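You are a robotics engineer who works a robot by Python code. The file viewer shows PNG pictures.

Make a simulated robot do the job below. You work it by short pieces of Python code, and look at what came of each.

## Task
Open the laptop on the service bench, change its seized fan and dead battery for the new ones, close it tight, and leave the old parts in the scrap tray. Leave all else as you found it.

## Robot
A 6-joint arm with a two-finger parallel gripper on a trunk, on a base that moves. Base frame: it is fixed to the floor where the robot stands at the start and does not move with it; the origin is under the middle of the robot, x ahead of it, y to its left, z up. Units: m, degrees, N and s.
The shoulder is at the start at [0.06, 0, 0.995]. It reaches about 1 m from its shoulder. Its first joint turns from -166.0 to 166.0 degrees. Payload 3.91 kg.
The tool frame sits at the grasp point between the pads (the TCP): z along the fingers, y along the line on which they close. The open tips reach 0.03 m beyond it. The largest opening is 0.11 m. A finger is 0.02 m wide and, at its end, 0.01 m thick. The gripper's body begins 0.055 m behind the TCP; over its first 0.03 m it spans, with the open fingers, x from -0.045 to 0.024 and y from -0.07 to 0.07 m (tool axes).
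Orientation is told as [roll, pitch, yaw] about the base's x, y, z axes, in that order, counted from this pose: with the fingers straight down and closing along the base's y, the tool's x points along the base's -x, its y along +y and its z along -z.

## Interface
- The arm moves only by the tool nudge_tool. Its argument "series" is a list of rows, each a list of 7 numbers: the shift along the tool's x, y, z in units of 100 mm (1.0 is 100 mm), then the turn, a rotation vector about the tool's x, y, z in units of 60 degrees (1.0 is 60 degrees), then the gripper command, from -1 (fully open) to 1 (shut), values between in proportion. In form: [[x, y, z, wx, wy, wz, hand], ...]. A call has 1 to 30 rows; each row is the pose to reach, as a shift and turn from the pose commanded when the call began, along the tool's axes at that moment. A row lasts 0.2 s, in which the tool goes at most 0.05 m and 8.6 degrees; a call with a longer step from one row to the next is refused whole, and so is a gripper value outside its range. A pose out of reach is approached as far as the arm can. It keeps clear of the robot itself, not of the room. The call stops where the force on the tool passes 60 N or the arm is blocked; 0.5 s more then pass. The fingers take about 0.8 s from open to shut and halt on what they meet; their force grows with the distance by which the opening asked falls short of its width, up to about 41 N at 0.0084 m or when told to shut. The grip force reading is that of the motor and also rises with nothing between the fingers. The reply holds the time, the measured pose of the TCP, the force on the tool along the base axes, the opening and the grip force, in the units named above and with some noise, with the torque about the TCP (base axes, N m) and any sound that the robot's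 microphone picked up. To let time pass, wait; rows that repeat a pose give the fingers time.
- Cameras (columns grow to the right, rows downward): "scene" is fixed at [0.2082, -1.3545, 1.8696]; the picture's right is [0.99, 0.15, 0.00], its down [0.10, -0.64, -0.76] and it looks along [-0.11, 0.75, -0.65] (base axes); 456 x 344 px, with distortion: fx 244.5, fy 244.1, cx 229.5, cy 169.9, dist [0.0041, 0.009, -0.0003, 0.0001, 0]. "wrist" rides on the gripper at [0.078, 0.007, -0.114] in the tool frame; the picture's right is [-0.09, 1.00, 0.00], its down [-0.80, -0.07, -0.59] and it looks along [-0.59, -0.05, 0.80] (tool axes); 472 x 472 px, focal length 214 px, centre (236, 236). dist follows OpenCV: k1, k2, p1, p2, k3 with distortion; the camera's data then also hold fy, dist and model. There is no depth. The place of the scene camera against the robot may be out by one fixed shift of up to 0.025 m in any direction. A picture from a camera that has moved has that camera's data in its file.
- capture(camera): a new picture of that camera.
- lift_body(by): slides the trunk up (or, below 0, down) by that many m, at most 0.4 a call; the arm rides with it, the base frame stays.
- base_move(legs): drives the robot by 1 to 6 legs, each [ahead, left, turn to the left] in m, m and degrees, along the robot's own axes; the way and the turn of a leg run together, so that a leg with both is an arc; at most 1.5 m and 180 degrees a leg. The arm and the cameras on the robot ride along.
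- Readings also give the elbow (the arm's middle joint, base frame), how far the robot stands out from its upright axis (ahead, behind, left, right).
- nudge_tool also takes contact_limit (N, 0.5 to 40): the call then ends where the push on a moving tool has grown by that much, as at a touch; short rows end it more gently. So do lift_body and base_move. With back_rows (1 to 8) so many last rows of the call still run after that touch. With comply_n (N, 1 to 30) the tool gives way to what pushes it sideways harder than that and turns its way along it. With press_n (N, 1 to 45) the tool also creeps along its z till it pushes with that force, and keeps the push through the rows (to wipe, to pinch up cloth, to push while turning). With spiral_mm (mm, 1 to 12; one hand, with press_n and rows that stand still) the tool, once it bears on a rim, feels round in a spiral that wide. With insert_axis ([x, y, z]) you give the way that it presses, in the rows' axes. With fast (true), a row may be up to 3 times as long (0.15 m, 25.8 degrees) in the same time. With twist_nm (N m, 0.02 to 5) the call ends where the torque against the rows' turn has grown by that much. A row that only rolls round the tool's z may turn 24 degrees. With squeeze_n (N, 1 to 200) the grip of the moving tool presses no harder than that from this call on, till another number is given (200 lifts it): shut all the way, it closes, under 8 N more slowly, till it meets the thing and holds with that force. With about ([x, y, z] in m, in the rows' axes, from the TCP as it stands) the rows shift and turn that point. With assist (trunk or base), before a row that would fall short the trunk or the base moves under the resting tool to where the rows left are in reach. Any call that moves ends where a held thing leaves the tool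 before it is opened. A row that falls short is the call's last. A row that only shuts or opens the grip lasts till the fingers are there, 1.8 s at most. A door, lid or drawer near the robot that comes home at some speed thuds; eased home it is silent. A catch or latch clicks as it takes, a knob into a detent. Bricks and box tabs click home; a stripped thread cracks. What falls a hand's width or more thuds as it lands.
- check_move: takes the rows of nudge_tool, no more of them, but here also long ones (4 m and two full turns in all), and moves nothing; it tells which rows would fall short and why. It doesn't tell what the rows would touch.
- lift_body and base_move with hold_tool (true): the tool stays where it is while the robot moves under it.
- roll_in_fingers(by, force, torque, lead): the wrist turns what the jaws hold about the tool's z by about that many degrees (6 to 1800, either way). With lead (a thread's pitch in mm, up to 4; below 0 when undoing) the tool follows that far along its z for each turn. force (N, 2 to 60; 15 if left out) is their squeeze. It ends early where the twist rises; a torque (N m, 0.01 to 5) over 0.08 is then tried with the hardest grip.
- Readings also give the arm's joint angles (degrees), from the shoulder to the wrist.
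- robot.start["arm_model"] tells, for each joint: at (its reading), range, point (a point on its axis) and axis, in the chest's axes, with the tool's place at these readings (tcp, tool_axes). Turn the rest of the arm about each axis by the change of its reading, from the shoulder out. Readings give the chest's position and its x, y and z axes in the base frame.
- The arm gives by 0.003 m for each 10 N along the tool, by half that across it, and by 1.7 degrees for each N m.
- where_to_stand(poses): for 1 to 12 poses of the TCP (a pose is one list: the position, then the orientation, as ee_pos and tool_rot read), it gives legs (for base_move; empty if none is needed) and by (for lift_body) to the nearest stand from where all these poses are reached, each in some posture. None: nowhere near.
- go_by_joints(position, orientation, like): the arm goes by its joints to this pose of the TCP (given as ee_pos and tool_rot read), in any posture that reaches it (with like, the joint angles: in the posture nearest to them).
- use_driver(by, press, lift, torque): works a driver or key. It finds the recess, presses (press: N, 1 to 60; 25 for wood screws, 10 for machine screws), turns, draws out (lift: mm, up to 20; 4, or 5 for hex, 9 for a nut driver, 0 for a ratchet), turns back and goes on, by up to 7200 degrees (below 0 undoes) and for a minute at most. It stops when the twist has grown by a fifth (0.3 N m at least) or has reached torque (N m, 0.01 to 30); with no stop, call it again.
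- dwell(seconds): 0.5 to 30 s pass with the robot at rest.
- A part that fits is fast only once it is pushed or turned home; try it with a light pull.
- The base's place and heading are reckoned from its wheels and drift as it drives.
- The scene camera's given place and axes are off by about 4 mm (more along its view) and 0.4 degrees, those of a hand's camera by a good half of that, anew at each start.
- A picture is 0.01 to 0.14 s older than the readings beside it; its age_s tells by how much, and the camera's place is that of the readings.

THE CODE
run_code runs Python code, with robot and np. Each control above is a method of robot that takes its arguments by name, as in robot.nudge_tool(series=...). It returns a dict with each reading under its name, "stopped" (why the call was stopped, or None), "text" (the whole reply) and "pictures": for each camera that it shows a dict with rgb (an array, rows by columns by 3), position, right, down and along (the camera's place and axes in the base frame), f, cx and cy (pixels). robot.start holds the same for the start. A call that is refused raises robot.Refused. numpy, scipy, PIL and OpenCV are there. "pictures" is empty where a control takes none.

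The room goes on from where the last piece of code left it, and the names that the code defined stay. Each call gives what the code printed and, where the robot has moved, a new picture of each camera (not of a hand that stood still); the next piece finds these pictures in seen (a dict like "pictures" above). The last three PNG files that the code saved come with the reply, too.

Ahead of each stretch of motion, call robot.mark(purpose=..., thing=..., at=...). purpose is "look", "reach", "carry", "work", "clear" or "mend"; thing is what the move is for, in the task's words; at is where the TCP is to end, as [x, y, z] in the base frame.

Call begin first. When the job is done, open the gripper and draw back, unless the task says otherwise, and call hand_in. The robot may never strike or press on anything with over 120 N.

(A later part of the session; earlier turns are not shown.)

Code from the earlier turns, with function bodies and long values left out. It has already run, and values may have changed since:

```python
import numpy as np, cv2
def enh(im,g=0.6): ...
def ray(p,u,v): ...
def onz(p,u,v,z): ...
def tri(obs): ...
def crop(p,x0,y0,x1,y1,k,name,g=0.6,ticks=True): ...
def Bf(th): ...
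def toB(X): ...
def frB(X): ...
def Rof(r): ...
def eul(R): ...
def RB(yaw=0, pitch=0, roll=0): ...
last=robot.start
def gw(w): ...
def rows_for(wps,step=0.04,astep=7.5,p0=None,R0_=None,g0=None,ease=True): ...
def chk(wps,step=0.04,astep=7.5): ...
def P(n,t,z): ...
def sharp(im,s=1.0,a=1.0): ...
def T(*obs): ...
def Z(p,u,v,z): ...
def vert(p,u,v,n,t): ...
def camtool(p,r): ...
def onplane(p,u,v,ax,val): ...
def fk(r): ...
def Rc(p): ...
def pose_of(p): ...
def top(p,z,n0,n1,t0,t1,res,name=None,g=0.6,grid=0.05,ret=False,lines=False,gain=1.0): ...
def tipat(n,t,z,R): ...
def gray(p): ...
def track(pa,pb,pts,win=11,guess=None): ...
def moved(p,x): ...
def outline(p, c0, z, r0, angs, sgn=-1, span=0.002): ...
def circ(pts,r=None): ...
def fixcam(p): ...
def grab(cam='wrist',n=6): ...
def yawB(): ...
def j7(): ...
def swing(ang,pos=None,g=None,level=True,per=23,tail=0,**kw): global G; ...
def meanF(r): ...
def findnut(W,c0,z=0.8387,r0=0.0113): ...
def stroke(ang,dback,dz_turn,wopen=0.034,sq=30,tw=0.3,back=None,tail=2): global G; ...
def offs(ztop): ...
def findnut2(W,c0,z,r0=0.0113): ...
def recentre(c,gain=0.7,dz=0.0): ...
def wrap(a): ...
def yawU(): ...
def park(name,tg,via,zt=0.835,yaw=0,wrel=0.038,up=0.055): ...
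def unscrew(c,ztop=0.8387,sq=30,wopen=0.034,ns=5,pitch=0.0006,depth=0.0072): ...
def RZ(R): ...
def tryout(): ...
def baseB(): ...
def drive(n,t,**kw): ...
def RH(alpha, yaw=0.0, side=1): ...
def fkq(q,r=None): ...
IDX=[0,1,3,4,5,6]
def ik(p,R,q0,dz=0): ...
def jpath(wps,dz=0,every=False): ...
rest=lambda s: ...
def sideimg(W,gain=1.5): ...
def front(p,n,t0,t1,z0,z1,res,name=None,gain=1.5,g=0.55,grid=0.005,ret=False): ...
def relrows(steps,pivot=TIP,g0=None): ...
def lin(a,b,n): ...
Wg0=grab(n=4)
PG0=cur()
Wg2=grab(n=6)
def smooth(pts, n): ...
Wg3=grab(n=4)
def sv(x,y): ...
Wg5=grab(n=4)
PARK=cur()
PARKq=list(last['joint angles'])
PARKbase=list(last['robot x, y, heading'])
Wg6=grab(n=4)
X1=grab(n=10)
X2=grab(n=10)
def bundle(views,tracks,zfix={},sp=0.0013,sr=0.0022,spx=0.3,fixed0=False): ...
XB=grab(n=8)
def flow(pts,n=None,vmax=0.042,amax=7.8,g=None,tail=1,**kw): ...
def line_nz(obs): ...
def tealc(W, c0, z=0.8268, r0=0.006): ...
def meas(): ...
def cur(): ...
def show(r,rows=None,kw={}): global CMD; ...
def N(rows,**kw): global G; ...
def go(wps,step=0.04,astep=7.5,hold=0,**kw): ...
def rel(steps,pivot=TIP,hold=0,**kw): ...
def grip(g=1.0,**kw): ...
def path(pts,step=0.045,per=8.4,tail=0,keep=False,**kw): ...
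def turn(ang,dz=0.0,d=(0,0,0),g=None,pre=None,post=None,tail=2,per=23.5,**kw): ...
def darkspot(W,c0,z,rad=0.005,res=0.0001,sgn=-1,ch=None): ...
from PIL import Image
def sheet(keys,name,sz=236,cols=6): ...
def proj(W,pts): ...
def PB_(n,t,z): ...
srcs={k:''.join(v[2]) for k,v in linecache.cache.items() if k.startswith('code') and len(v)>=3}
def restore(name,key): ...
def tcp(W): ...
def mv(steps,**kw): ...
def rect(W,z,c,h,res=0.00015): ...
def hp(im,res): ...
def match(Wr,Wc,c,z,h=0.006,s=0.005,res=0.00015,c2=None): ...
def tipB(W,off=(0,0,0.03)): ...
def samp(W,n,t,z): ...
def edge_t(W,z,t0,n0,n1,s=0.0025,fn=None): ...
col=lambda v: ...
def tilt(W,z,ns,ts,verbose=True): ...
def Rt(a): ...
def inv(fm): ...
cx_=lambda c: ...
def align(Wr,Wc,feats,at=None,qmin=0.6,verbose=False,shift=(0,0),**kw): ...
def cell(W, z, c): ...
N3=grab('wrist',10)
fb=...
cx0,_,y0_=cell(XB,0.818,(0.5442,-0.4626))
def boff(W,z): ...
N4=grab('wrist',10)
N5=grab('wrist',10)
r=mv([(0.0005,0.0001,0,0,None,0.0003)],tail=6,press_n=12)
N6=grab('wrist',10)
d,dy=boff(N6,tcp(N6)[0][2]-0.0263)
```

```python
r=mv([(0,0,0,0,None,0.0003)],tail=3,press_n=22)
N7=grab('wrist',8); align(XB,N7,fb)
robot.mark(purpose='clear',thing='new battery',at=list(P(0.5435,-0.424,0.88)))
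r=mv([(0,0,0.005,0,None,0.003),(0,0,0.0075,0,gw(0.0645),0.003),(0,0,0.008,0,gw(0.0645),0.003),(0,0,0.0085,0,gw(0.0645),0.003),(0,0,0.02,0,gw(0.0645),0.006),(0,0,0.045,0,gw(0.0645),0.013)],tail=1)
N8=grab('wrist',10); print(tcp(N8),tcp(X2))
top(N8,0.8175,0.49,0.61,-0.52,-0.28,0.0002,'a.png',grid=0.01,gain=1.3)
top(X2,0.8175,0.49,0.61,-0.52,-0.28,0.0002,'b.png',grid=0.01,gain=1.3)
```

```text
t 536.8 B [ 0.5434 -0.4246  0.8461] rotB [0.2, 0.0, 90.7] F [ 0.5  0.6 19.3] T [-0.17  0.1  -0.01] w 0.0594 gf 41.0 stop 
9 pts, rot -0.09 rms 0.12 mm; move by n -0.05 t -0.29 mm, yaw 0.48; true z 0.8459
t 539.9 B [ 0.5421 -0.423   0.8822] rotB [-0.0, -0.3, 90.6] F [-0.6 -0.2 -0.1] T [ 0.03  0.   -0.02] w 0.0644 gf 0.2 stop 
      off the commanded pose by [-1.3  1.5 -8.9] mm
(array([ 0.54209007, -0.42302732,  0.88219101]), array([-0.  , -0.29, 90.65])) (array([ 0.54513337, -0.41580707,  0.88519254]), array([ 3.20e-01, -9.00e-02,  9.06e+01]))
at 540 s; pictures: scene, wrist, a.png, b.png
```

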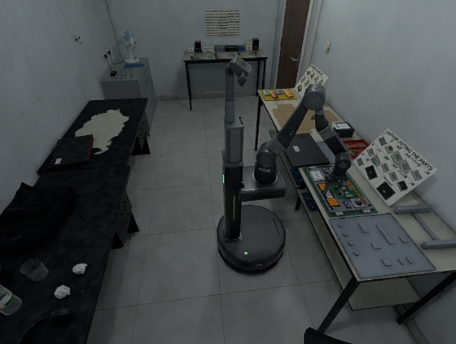

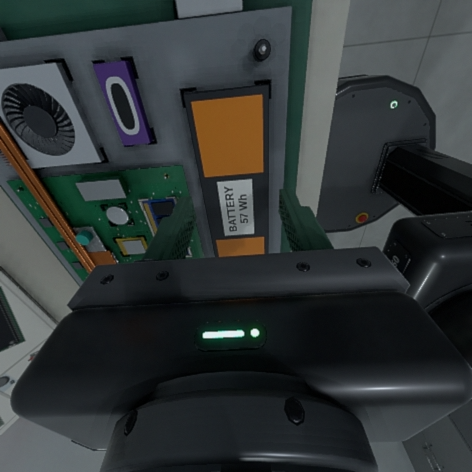

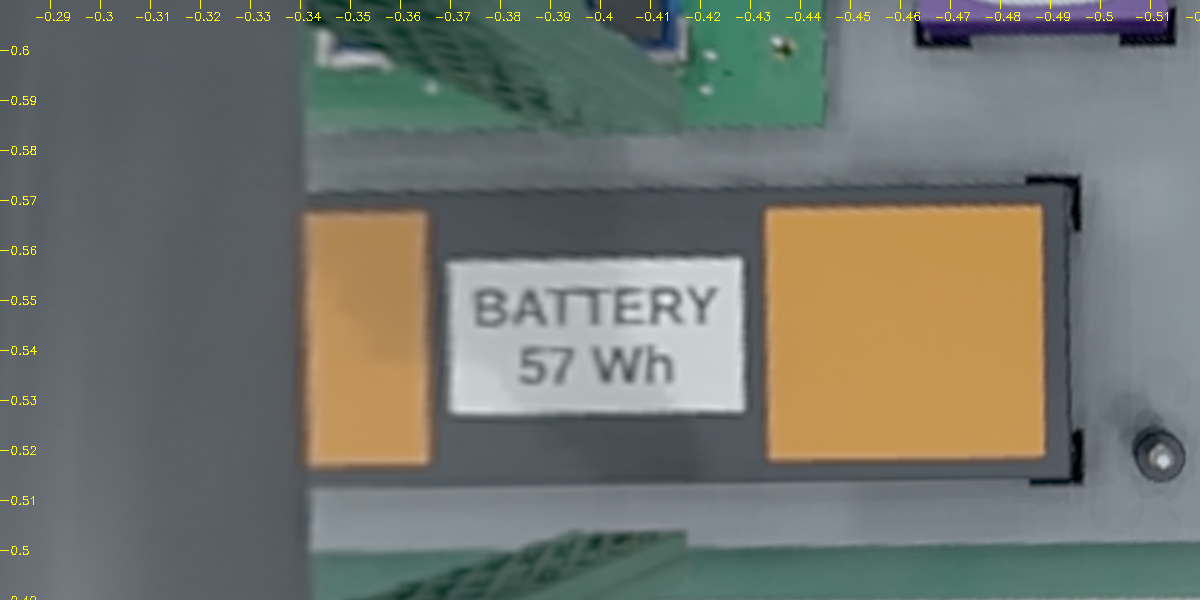

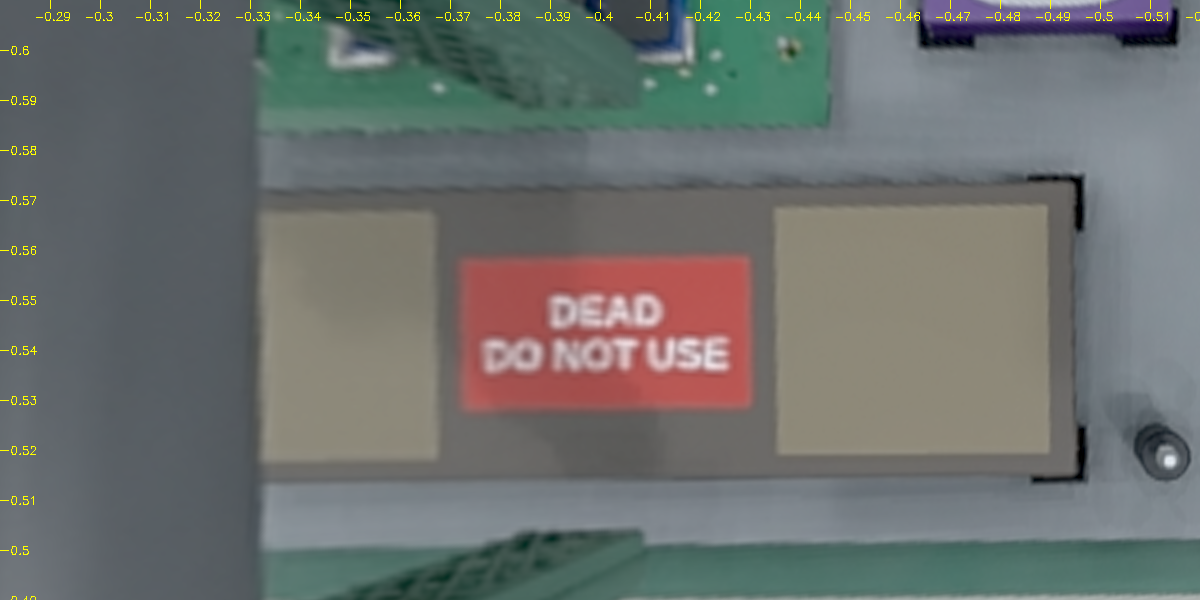

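```python
print(PARK,PARKq,PARKbase,PG0)
for k in sorted(srcs,key=lambda k:int(k[4:])):
    if 'Wg0=' in srcs[k] or 'Wg2=' in srcs[k] or 'Wg3=' in srcs[k] or 'Wg4=' in srcs[k] or 'Wg5=' in srcs[k] or 'Wg6=' in srcs[k] or 'X1=' in srcs[k]: print('#####',k); print(srcs[k])
def big(W,name,g=0.55,k=2):
    a=np.clip(255*(np.clip(W['rgb'],0,255)/255)**g,0,255).astype(np.uint8)[:290]
    Image.fromarray(a).resize((472*3,290*3),Image.LANCZOS).save(name)
big(Wg0,'a.png'); big(Wg5,'b.png'); big(Wg2,'c.png')
```

```text
(array([0.37239533, 0.18301642, 0.8056829 ]), array([[ 2.79902012e-01,  5.90309078e-02,  9.58211989e-01],
       [-9.60028574e-01,  1.71747453e-02,  2.79374598e-01],
       [ 3.46893212e-05, -9.98108401e-01,  6.14786040e-02]])) [-41.6, 73.0, 0.0, 91.2, 43.4, -82.0, -100.7] [-0.1289, -0.2174, 17.5] (array([ 0.56692906, -0.19178348,  0.85498079]), array([[ 2.80682636e-01, -1.32224559e-01,  9.50649212e-01],
       [-9.59800212e-01, -3.77384312e-02,  2.78135513e-01],
       [-9.00335736e-04, -9.90501124e-01, -1.37501682e-01]]))
##### code59

r=grip(1.0,squeeze_n=200)
Wg0=grab(n=4); PG0=cur()
robot.mark(purpose='carry',thing='laptop cover',at=list(P(0.494,TC,0.89)))
r=rel(lin((0,0,0,0),(0,0,0.018,0),6),hold=3,contact_limit=10)
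Wg1=grab(n=4)
crop(np.hstack([sideimg(W,2.0)[170:330,200:472] for W in (Wg0,Wg1)]),0,0,544,160,2.8,'a.png',g=0.55,ticks=False)
crop(grab('scene',8),290,140,400,230,10,'b.png')

##### code60

R=RH(0,YW,-1)
r=go([(P(0.494,TC,0.885),RH(5,YW,-1),None,0.008),(P(0.494,TC,0.905),R,None,0.008)],astep=1.5,hold=2)
Wg2=grab(n=6)
crop(sideimg(Wg2,2.0),200,170,472,400,5,'a.png',g=0.55)
T((Wi,87.5,101),(Wj,118,195.5)); T((Wi,62,171),(Wj,133,247)); T((Wi,193,95.5),(Wj,168.5,140.5))
top(Wl,0.807,0.44,0.66,-0.18,0.06,0.0002,'b.png',grid=0.02,gain=1.5)
top(W2f,0.807,0.55,1.1,-0.2,0.35,0.0005,'c.png',grid=0.05,gain=1.5)

##### code61

##### code62

r=rel([(-0.002,0,-0.006,0),(-0.003,0,-0.012,0)]+lin((-0.003,0,-0.012,0),(-0.003,0,-0.027,0),8),contact_limit=3.5)
Wg4=grab(n=4)
crop(sideimg(Wg4,3.0),200,170,472,400,5,'a.png',g=0.5)

##### code64

r=rel([(-0.002,0,0.002,0),(-0.006,0,0.0025,0),(-0.009,0,0.002,0)]+lin((-0.009,0,0.002,0),(-0.009,0,-0.013,0),8),contact_limit=3.5)
r=show(robot.dwell(seconds=0.5))
Wg5=grab(n=4)
crop(sideimg(Wg5,3.0),200,170,472,400,5,'a.png',g=0.5)

##### code65

PARK=cur(); PARKq=list(last['joint angles']); PARKbase=list(last['robot x, y, heading'])
robot.mark(purpose='clear',thing='laptop cover',at=list(P(0.355,0.075,0.805)))
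r=rel([(0,0,0,0,gw(0.036))]+lin((0,0,0,0),(-0.055,0,-0.002,0),3),hold=1)
Wg6=grab(n=4)
crop(sideimg(Wg6,2.0),200,170,472,400,5,'a.png',g=0.5)
Sg=grab('scene',12)
crop(Sg,270,120,400,230,10,'b.png')
top(Sg,0.815,0.42,0.82,-0.6,0.0,0.0005,'c.png')

##### code68

robot.mark(purpose='reach',thing='dead battery',at=list(P(0.635,-0.34,0.985)))
r=go([(P(0.345,0.04,0.86),RH(3,0,-1),gw(0.08)),(mp,mR)],step=0.045)
r=show(robot.go_by_joints(position=[float(x) for x in tp],orientation=[float(x) for x in eul(tR)],like=[float(x) for x in qt]))
r=drive(*NB)
X1=grab(n=10)
top(X1,0.818,0.47,0.80,-0.56,-0.11,0.0003,'a.png',grid=0.02,gain=1.3)
at 540 s; pictures: a.png, b.png, c.png
```

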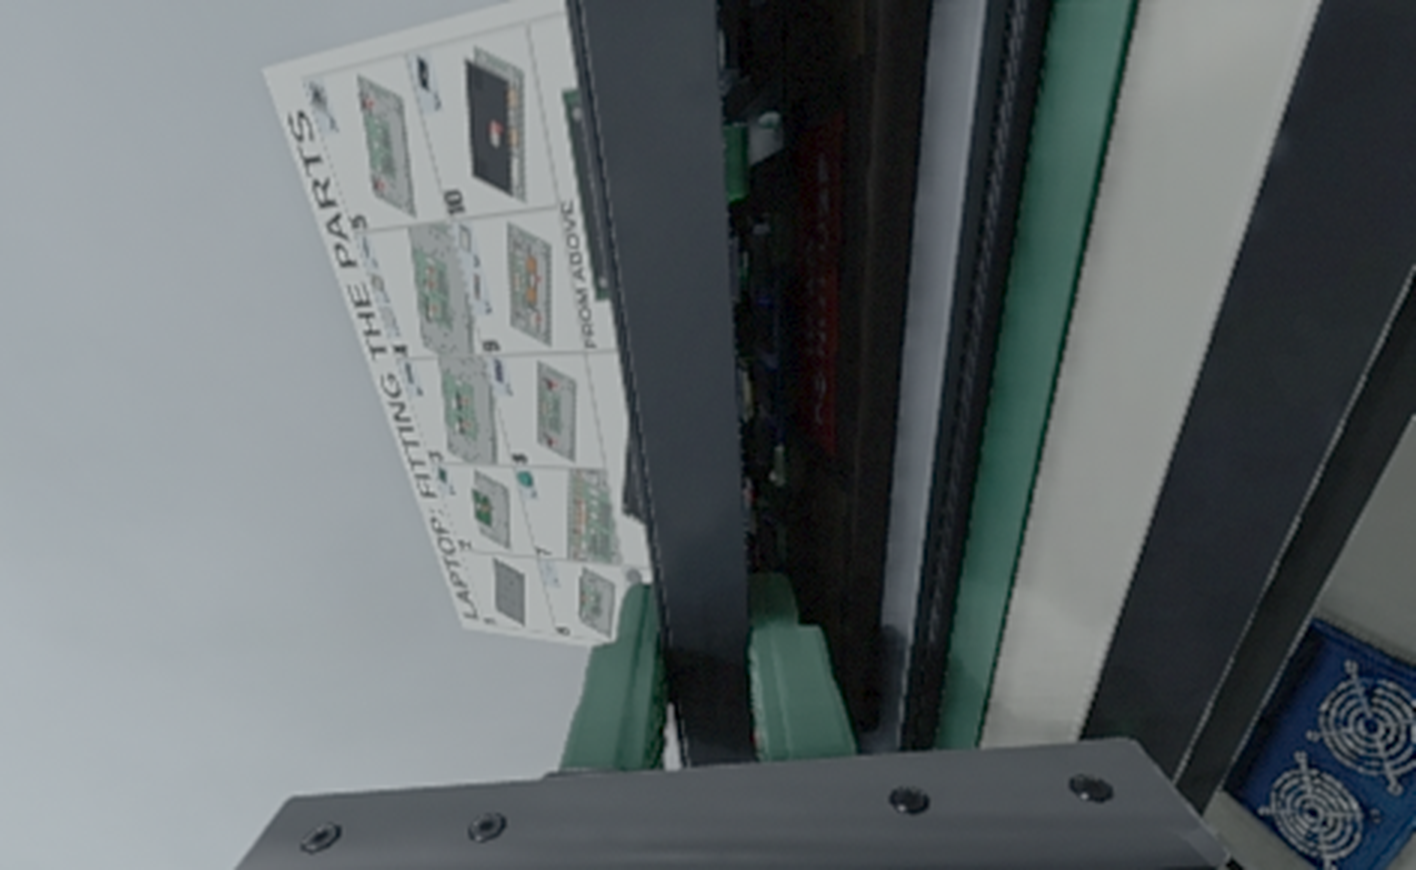

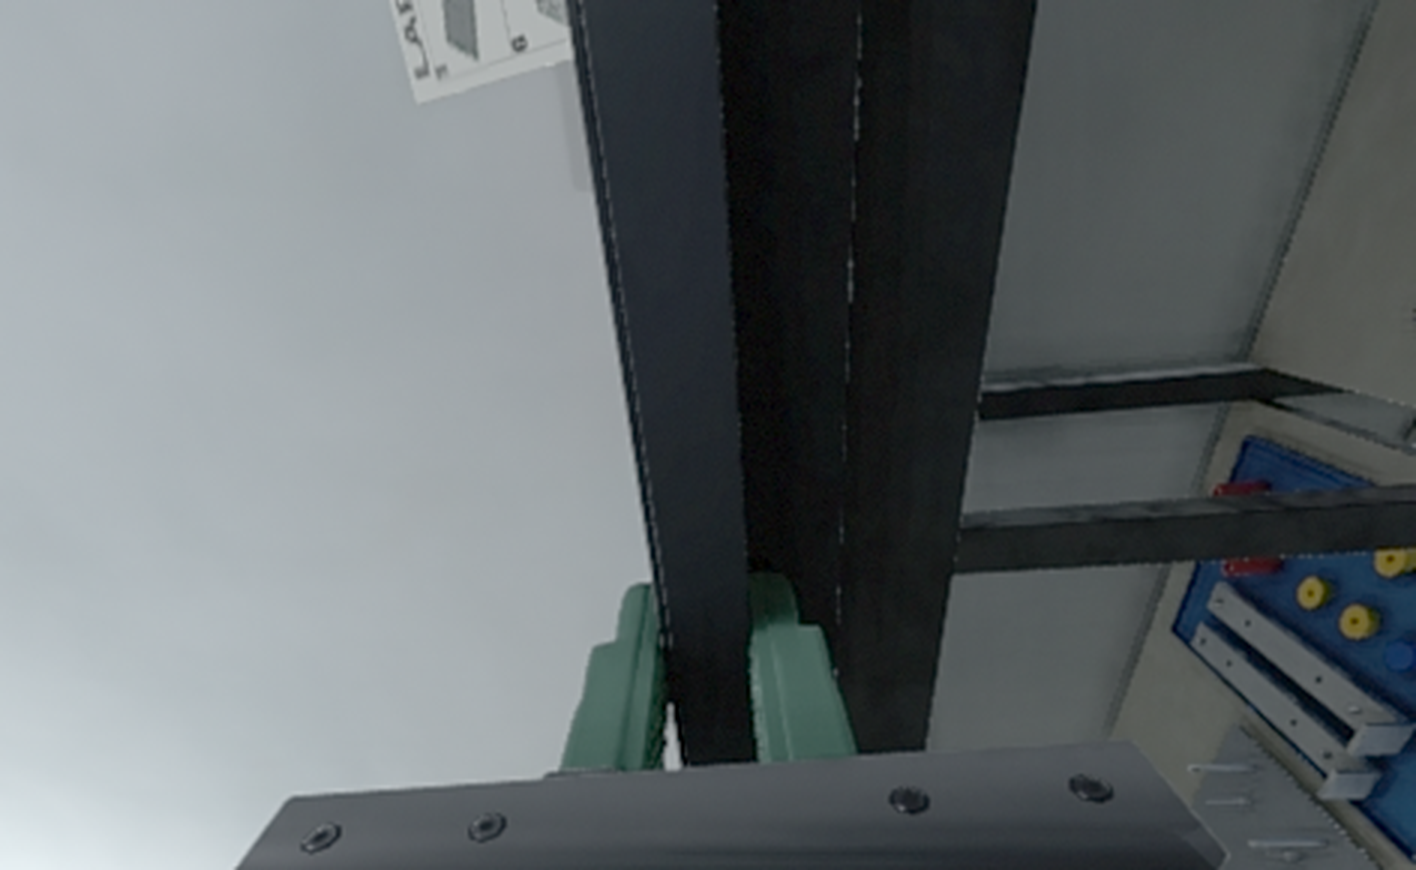

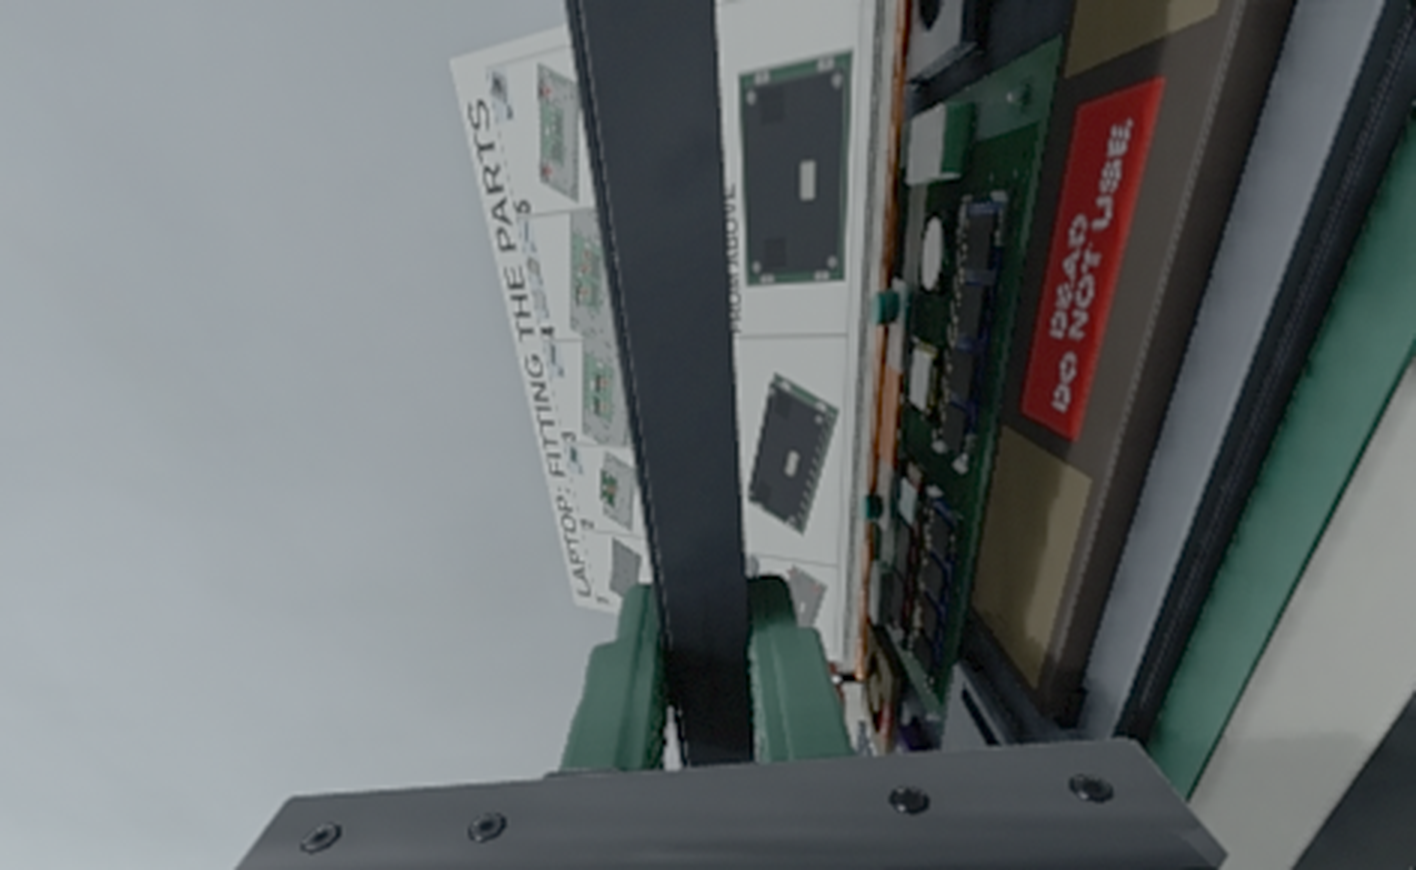

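```python
print(IDX)
def fake(nb,tb):
    r=dict(last); c=toB(np.array(last['chest position'])); b=baseB()[0]
    r['chest position']=list(P(c[0]+nb-b[0],c[1]+tb-b[1],c[2])); return r
keep_last=last
PB0=toB([PARKbase[0],PARKbase[1],0])[:2]; print(PB0,baseB())
q1,e=ik(P(0.555,-0.37,0.96),RB(90.6,0),np.array(last['joint angles'])); print(np.round(q1),e)
last=fake(*PB0)
pA,RA=P(0.315,0.075,0.875),RH(12,0.6,-1)
qA,e=ik(pA,RA,np.array(PARKq)); print(np.round(qA),e)
hull=np.array([[x,y,z] for x in(-0.045,0.03) for y in(-0.1,0.1) for z in(-0.13,-0.055)]+[[0,y,0.033] for y in(-0.04,0.04)]+[[0.1,y,z] for y in(-0.04,0.04) for z in(-0.14,-0.09)])
for a in np.linspace(0,1,11):
    p,R=fkq(q1+(qA-q1)*a); Hh=np.array([toB(p+R@h) for h in hull]); print(round(a,1),np.round(toB(p),3),'max n %.3f min z %.3f'%(Hh[:,0].max(),Hh[:,2].min()))
last=keep_last
```

```text
[0, 1, 3, 4, 5, 6]
[-0.18307163 -0.17424909] (array([ 0.14619522, -0.19781003]), np.float64(2.1499999999999986))
[  19.   22.    0.  102.   -0.   55. -107.] 7.036257133487825e-08
[ -50.   53.    0.  106.   57.  -66. -107.] 2.8663389367549835e-10
0.0 [ 0.226 -0.346  0.96 ] max n 0.326 min z 0.927
0.1 [ 0.28  -0.295  0.935] max n 0.371 min z 0.896
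0.2 [ 0.323 -0.24   0.915] max n 0.404 min z 0.872
0.3 [ 0.356 -0.183  0.9  ] max n 0.425 min z 0.853
0.4 [ 0.379 -0.129  0.889] max n 0.434 min z 0.839
0.5 [ 0.39 -0.08  0.88] max n 0.442 min z 0.829
0.6 [ 0.392 -0.035  0.873] max n 0.443 min z 0.822
0.7 [0.385 0.002 0.869] max n 0.434 min z 0.814
0.8 [0.369 0.033 0.868] max n 0.417 min z 0.801
0.9 [0.346 0.057 0.869] max n 0.390 min z 0.793
1.0 [0.315 0.075 0.875] max n 0.356 min z 0.789
at 540 s; pictures: none, as the robot has not moved
```

```python
CMD=meas()
robot.mark(purpose='reach',thing='laptop cover',at=list(P(0.408,0.075,0.8057)))
r=flow([((0.548,-0.40,0.93),90.6),((0.555,-0.35,0.97),90.6)],g=gw(0.038),tail=1)
N9=grab('wrist',10); print(tcp(N9))
top(N9,0.8175,0.48,0.78,-0.54,-0.18,0.0003,'a.png',grid=0.02,gain=1.3)
top(X1,0.8175,0.48,0.78,-0.54,-0.18,0.0003,'b.png',grid=0.02,gain=1.3)
```

```text
t 541.3 B [ 0.5549 -0.3511  0.9709] rotB [-0.1, -0.0, 90.8] F [-1.1  0.  -0.4] T [-0.01 -0.01  0.  ] w 0.0383 gf 0.0 stop 
(array([ 0.55491994, -0.35107177,  0.97094186]), array([-1.200e-01, -2.000e-02,  9.076e+01]))
at 541 s; pictures: scene, wrist, a.png, b.png
```

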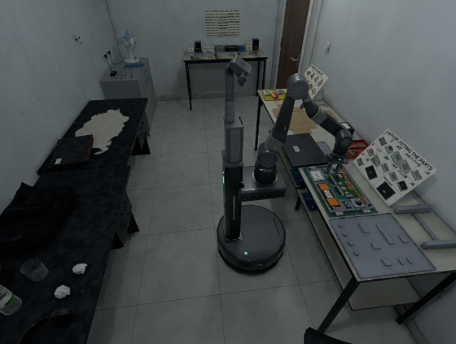

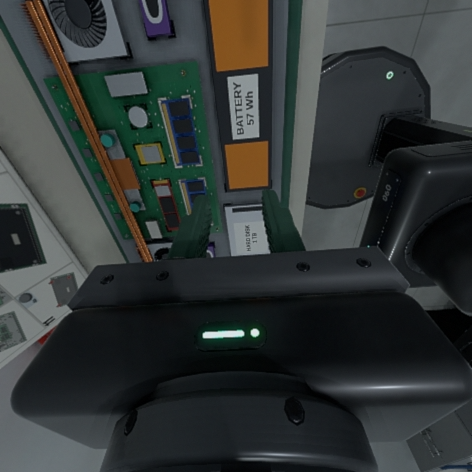

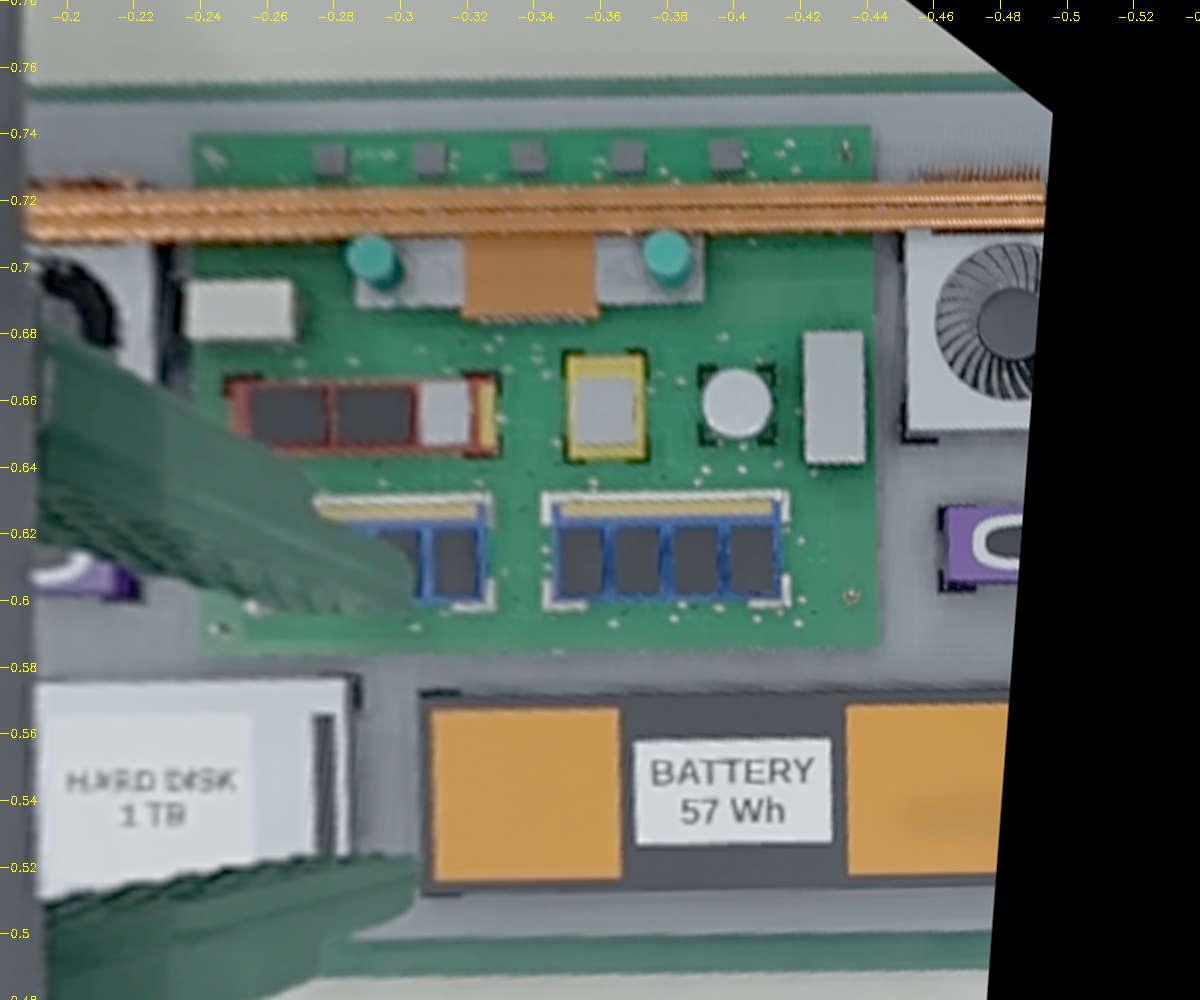

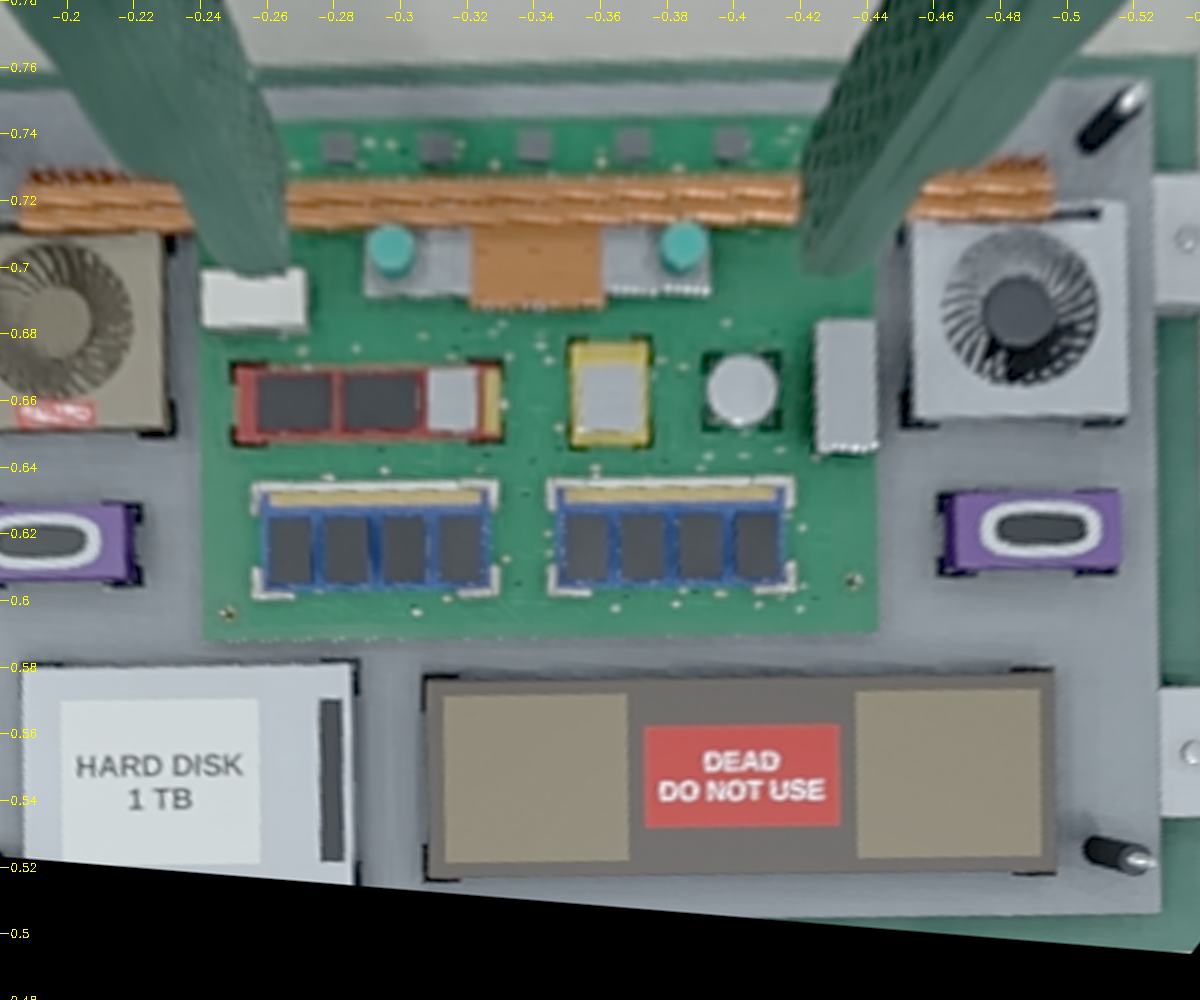

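```python
r=drive(*PB0)
CMD=meas()
pA,RA=P(0.305,0.075,0.895),RH(14,0.6,-1)
qA,e=ik(pA,RA,np.array(PARKq)); q1=np.array(last['joint angles']); print(np.round(q1),np.round(qA),e)
hull=np.array([[x,y,z] for x in(-0.045,0.03) for y in(-0.1,0.1) for z in(-0.13,-0.055)]+[[0,y,0.033] for y in(-0.03,0.03)]+[[0.1,y,z] for y in(-0.04,0.04) for z in(-0.14,-0.09)])
ok=True
for a in np.linspace(0,1,21):
    p,R=fkq(q1+(qA-q1)*a); Hh=np.array([toB(p+R@h) for h in hull]); near=Hh[Hh[:,0]>0.385]
    if len(near) and near[:,2].min()<0.838: ok=False; print('close',a,np.round(near[near[:,2].argmin()],3))
if ok:
    r=show(robot.go_by_joints(position=[float(x) for x in pA],orientation=[float(x) for x in eul(RA)],like=[float(x) for x in qA]))
    print(last['joint angles'],last['robot x, y, heading'],PARKbase)
    A1=grab('wrist',10); big(A1,'a.png')
```

```text
t 543.3 B [ 0.2282 -0.3262  0.9694] rotB [-0.2, 0.1, 91.2] F [-0.5 -0.7  0.6] T [-0.01 -0.04 -0.03] w 0.0383 gf 0.1 stop 
base (array([-0.18086783, -0.17601354]), np.float64(2.8500000000000014))
[  16.   21.    0.  103.    0.   56. -105.] [ -50.   49.    0.  108.   60.  -63. -111.] 5.8477719179351225e-09
t 547.2 B [0.3026 0.077  0.8936] tip [0.3346 0.0773 0.8858] alpha 13.7 yaw 0.6 roll -0.1 F [-0.2 -0.7  0.5] T [ 0.01 -0.02  0.02] w 0.0383 gf 0.1 stop 
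[-50.4, 48.4, 0.0, 108.4, 59.7, -63.1, -110.4] [-0.1259, -0.2184, 18.5] [-0.1289, -0.2174, 17.5]
at 547 s; pictures: scene, wrist, a.png
```

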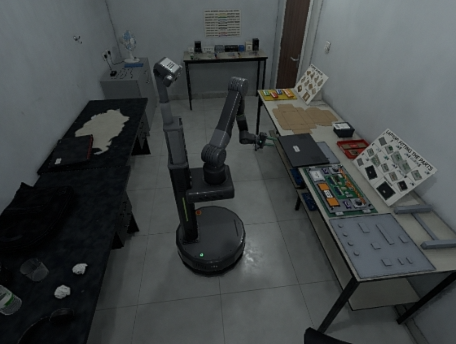

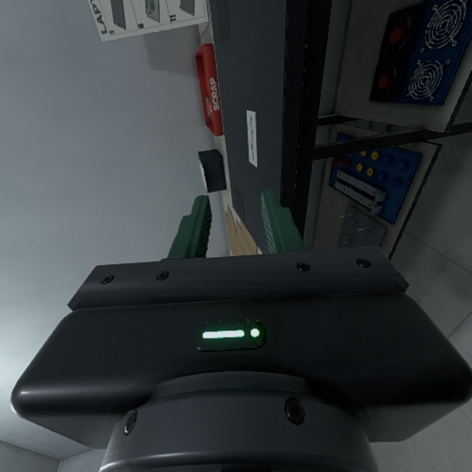

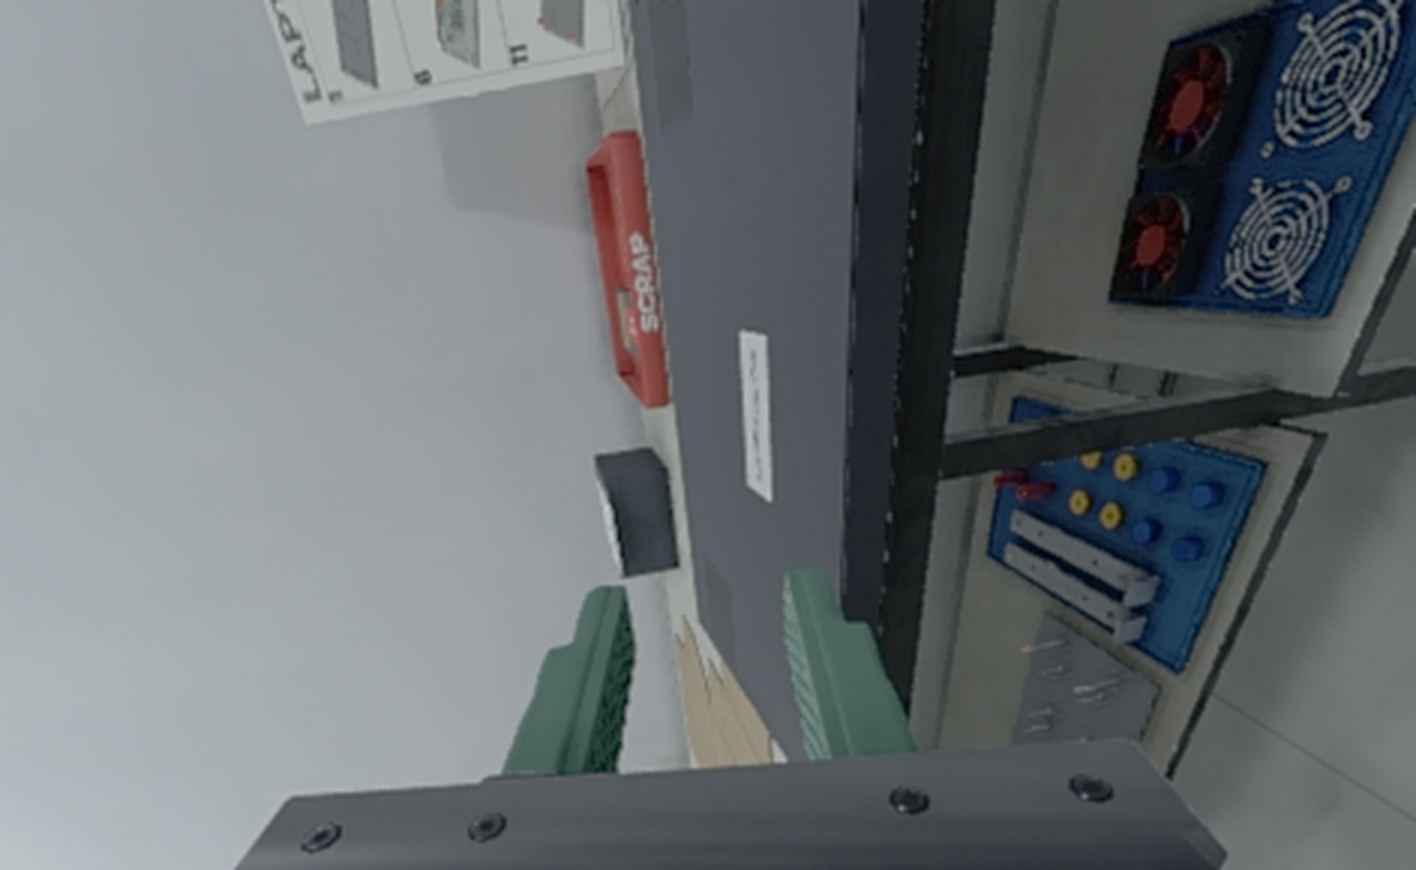

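```python
print(toB(pose_of(Wg6)[0]),toB(PARK[0]))
Rk=PARK[1]
wps=smooth([cur(),(P(0.322,0.076,0.835),RH(2,0.6,-1)),(P(0.352,0.075,0.8045),Rk)],9)
r=go(wps,step=0.05,hold=2)
A2=grab('wrist',10); big(A2,'a.png'); big(Wg6,'b.png'); big(Wg3,'c.png')
```

```text
[0.35418102 0.07780624 0.80261001] [0.40809189 0.07506196 0.8056829 ]
t 549.5 B [0.3517 0.0723 0.8038] tip [0.3847 0.0726 0.8056] alpha -3.1 yaw 0.5 roll -0.1 F [-0.1  0.  -0. ] T [-0.04  0.    0.01] w 0.0383 gf 0.0 stop 
      off the commanded pose by [-0.3 -2.7 -0.7] mm
at 550 s; pictures: scene, wrist, a.png, b.png, c.png
```

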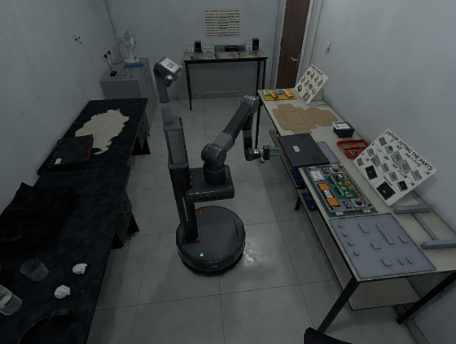

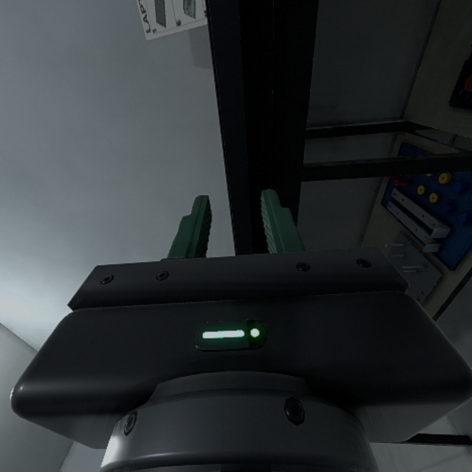

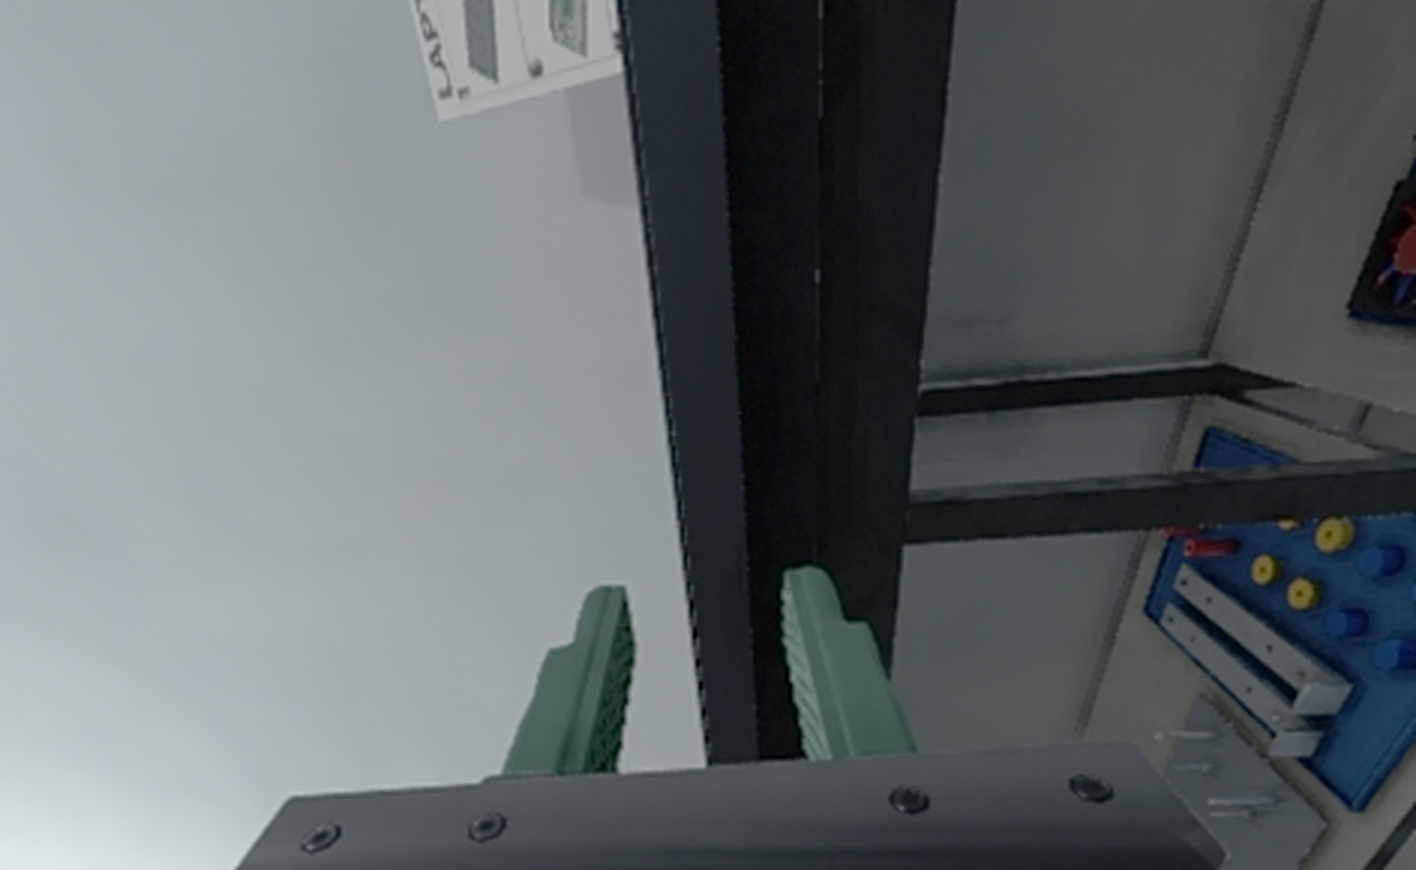

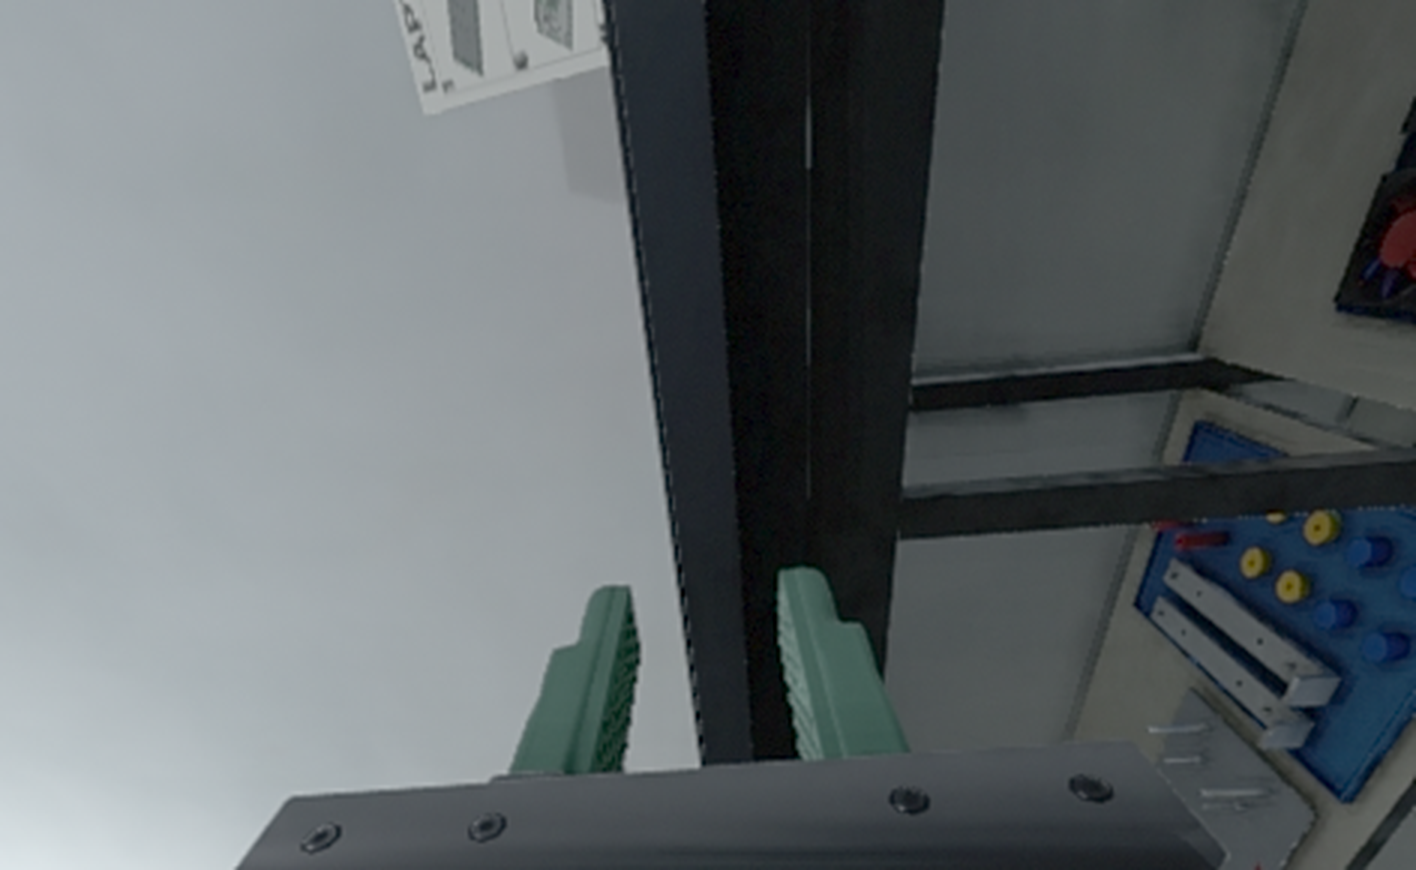

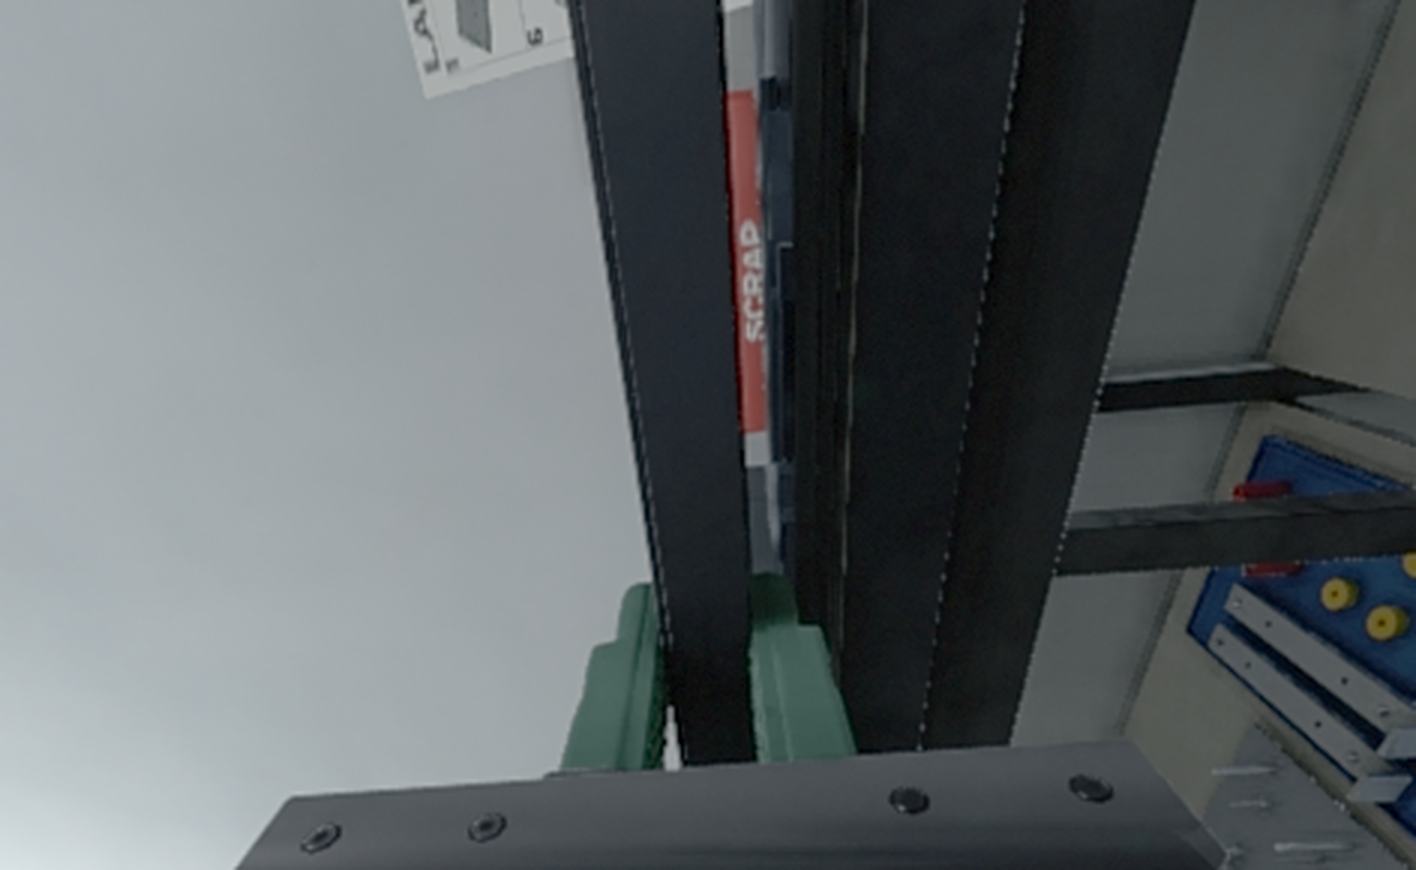

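```python
T((A1,102,41.3),(A2,146.3,40.3)); T((A1,329,185),(A2,381.3,203.7)); T((A1,359.7,167.3),(A2,421.7,190))
T((Wg6,141.7,38),(Wg0,154.5,209.5),(Wg2,191.5,201.5)); T((Wg0,87.5,23),(Wg2,150,20),(Wg0,87.5,23))
T((Wg6,378,201.5),(Wg5,391,210),(Wg3,395.7,210.7))
def bear(W,u,v):
    d=toB(np.array(W['along'])+np.array(W['right'])*(u+.5-W['cx'])/W['f']+np.array(W['down'])*(v+.5-W['cy'])/W['f']); return toB(np.array(W['position'])),d
def plan(obs):
    A_=[];b_=[]
    for W,u,v in obs:
        c,d=bear(W,u,v); nn=np.array([-d[1],d[0]])/np.hypot(d[0],d[1]); A_.append(nn); b_.append(nn@c[:2])
    return np.linalg.lstsq(np.array(A_),np.array(b_),rcond=None)[0]
print('near leg',plan([(Wg6,340,176.7),(Wg5,340,189.3)]),'far leg',plan([(Wg6,340,133.7),(Wg5,340,138.7)]))
print(plan([(A2,340,178.3),(A1,340,153)]))
for W_ in (Wg6,): print(Z(W_,399,118,0.25),Z(W_,378,201.5,0.25))
```

```text
[ 1.0083 -0.1005  1.067 ] [[np.float64(-0.1), np.float64(-0.3)], [np.float64(0.1), np.float64(0.3)]]
[1.0335 0.4606 0.2854] [[np.float64(-0.1), np.float64(-0.2)], [np.float64(0.1), np.float64(0.2)]]
[0.8718 0.3236 0.2857] [[np.float64(0.0), np.float64(0.1)], [np.float64(-0.0), np.float64(-0.1)]]
[ 1.0008 -0.1005  1.0635] [[np.float64(-0.5), np.float64(0.2)], [np.float64(-0.3), np.float64(0.0)], [np.float64(0.7), np.float64(-0.2)]]
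[ 1.046  -0.5283  1.0765] [[np.float64(0.1), np.float64(0.3)], [np.float64(-0.1), np.float64(-0.5)], [np.float64(0.1), np.float64(0.3)]]
[0.9812 0.427  0.3218] [[np.float64(-0.0), np.float64(-0.1)], [np.float64(-0.2), np.float64(0.7)], [np.float64(0.2), np.float64(-0.6)]]
near leg [0.7110716  0.20138839] far leg [1.16414512 0.22003332]
[0.61851833 0.15968845]
[1.13693921 0.1775936  0.25      ] [1.09371538 0.4926977  0.25      ]
at 550 s; pictures: none, as the robot has not moved
```

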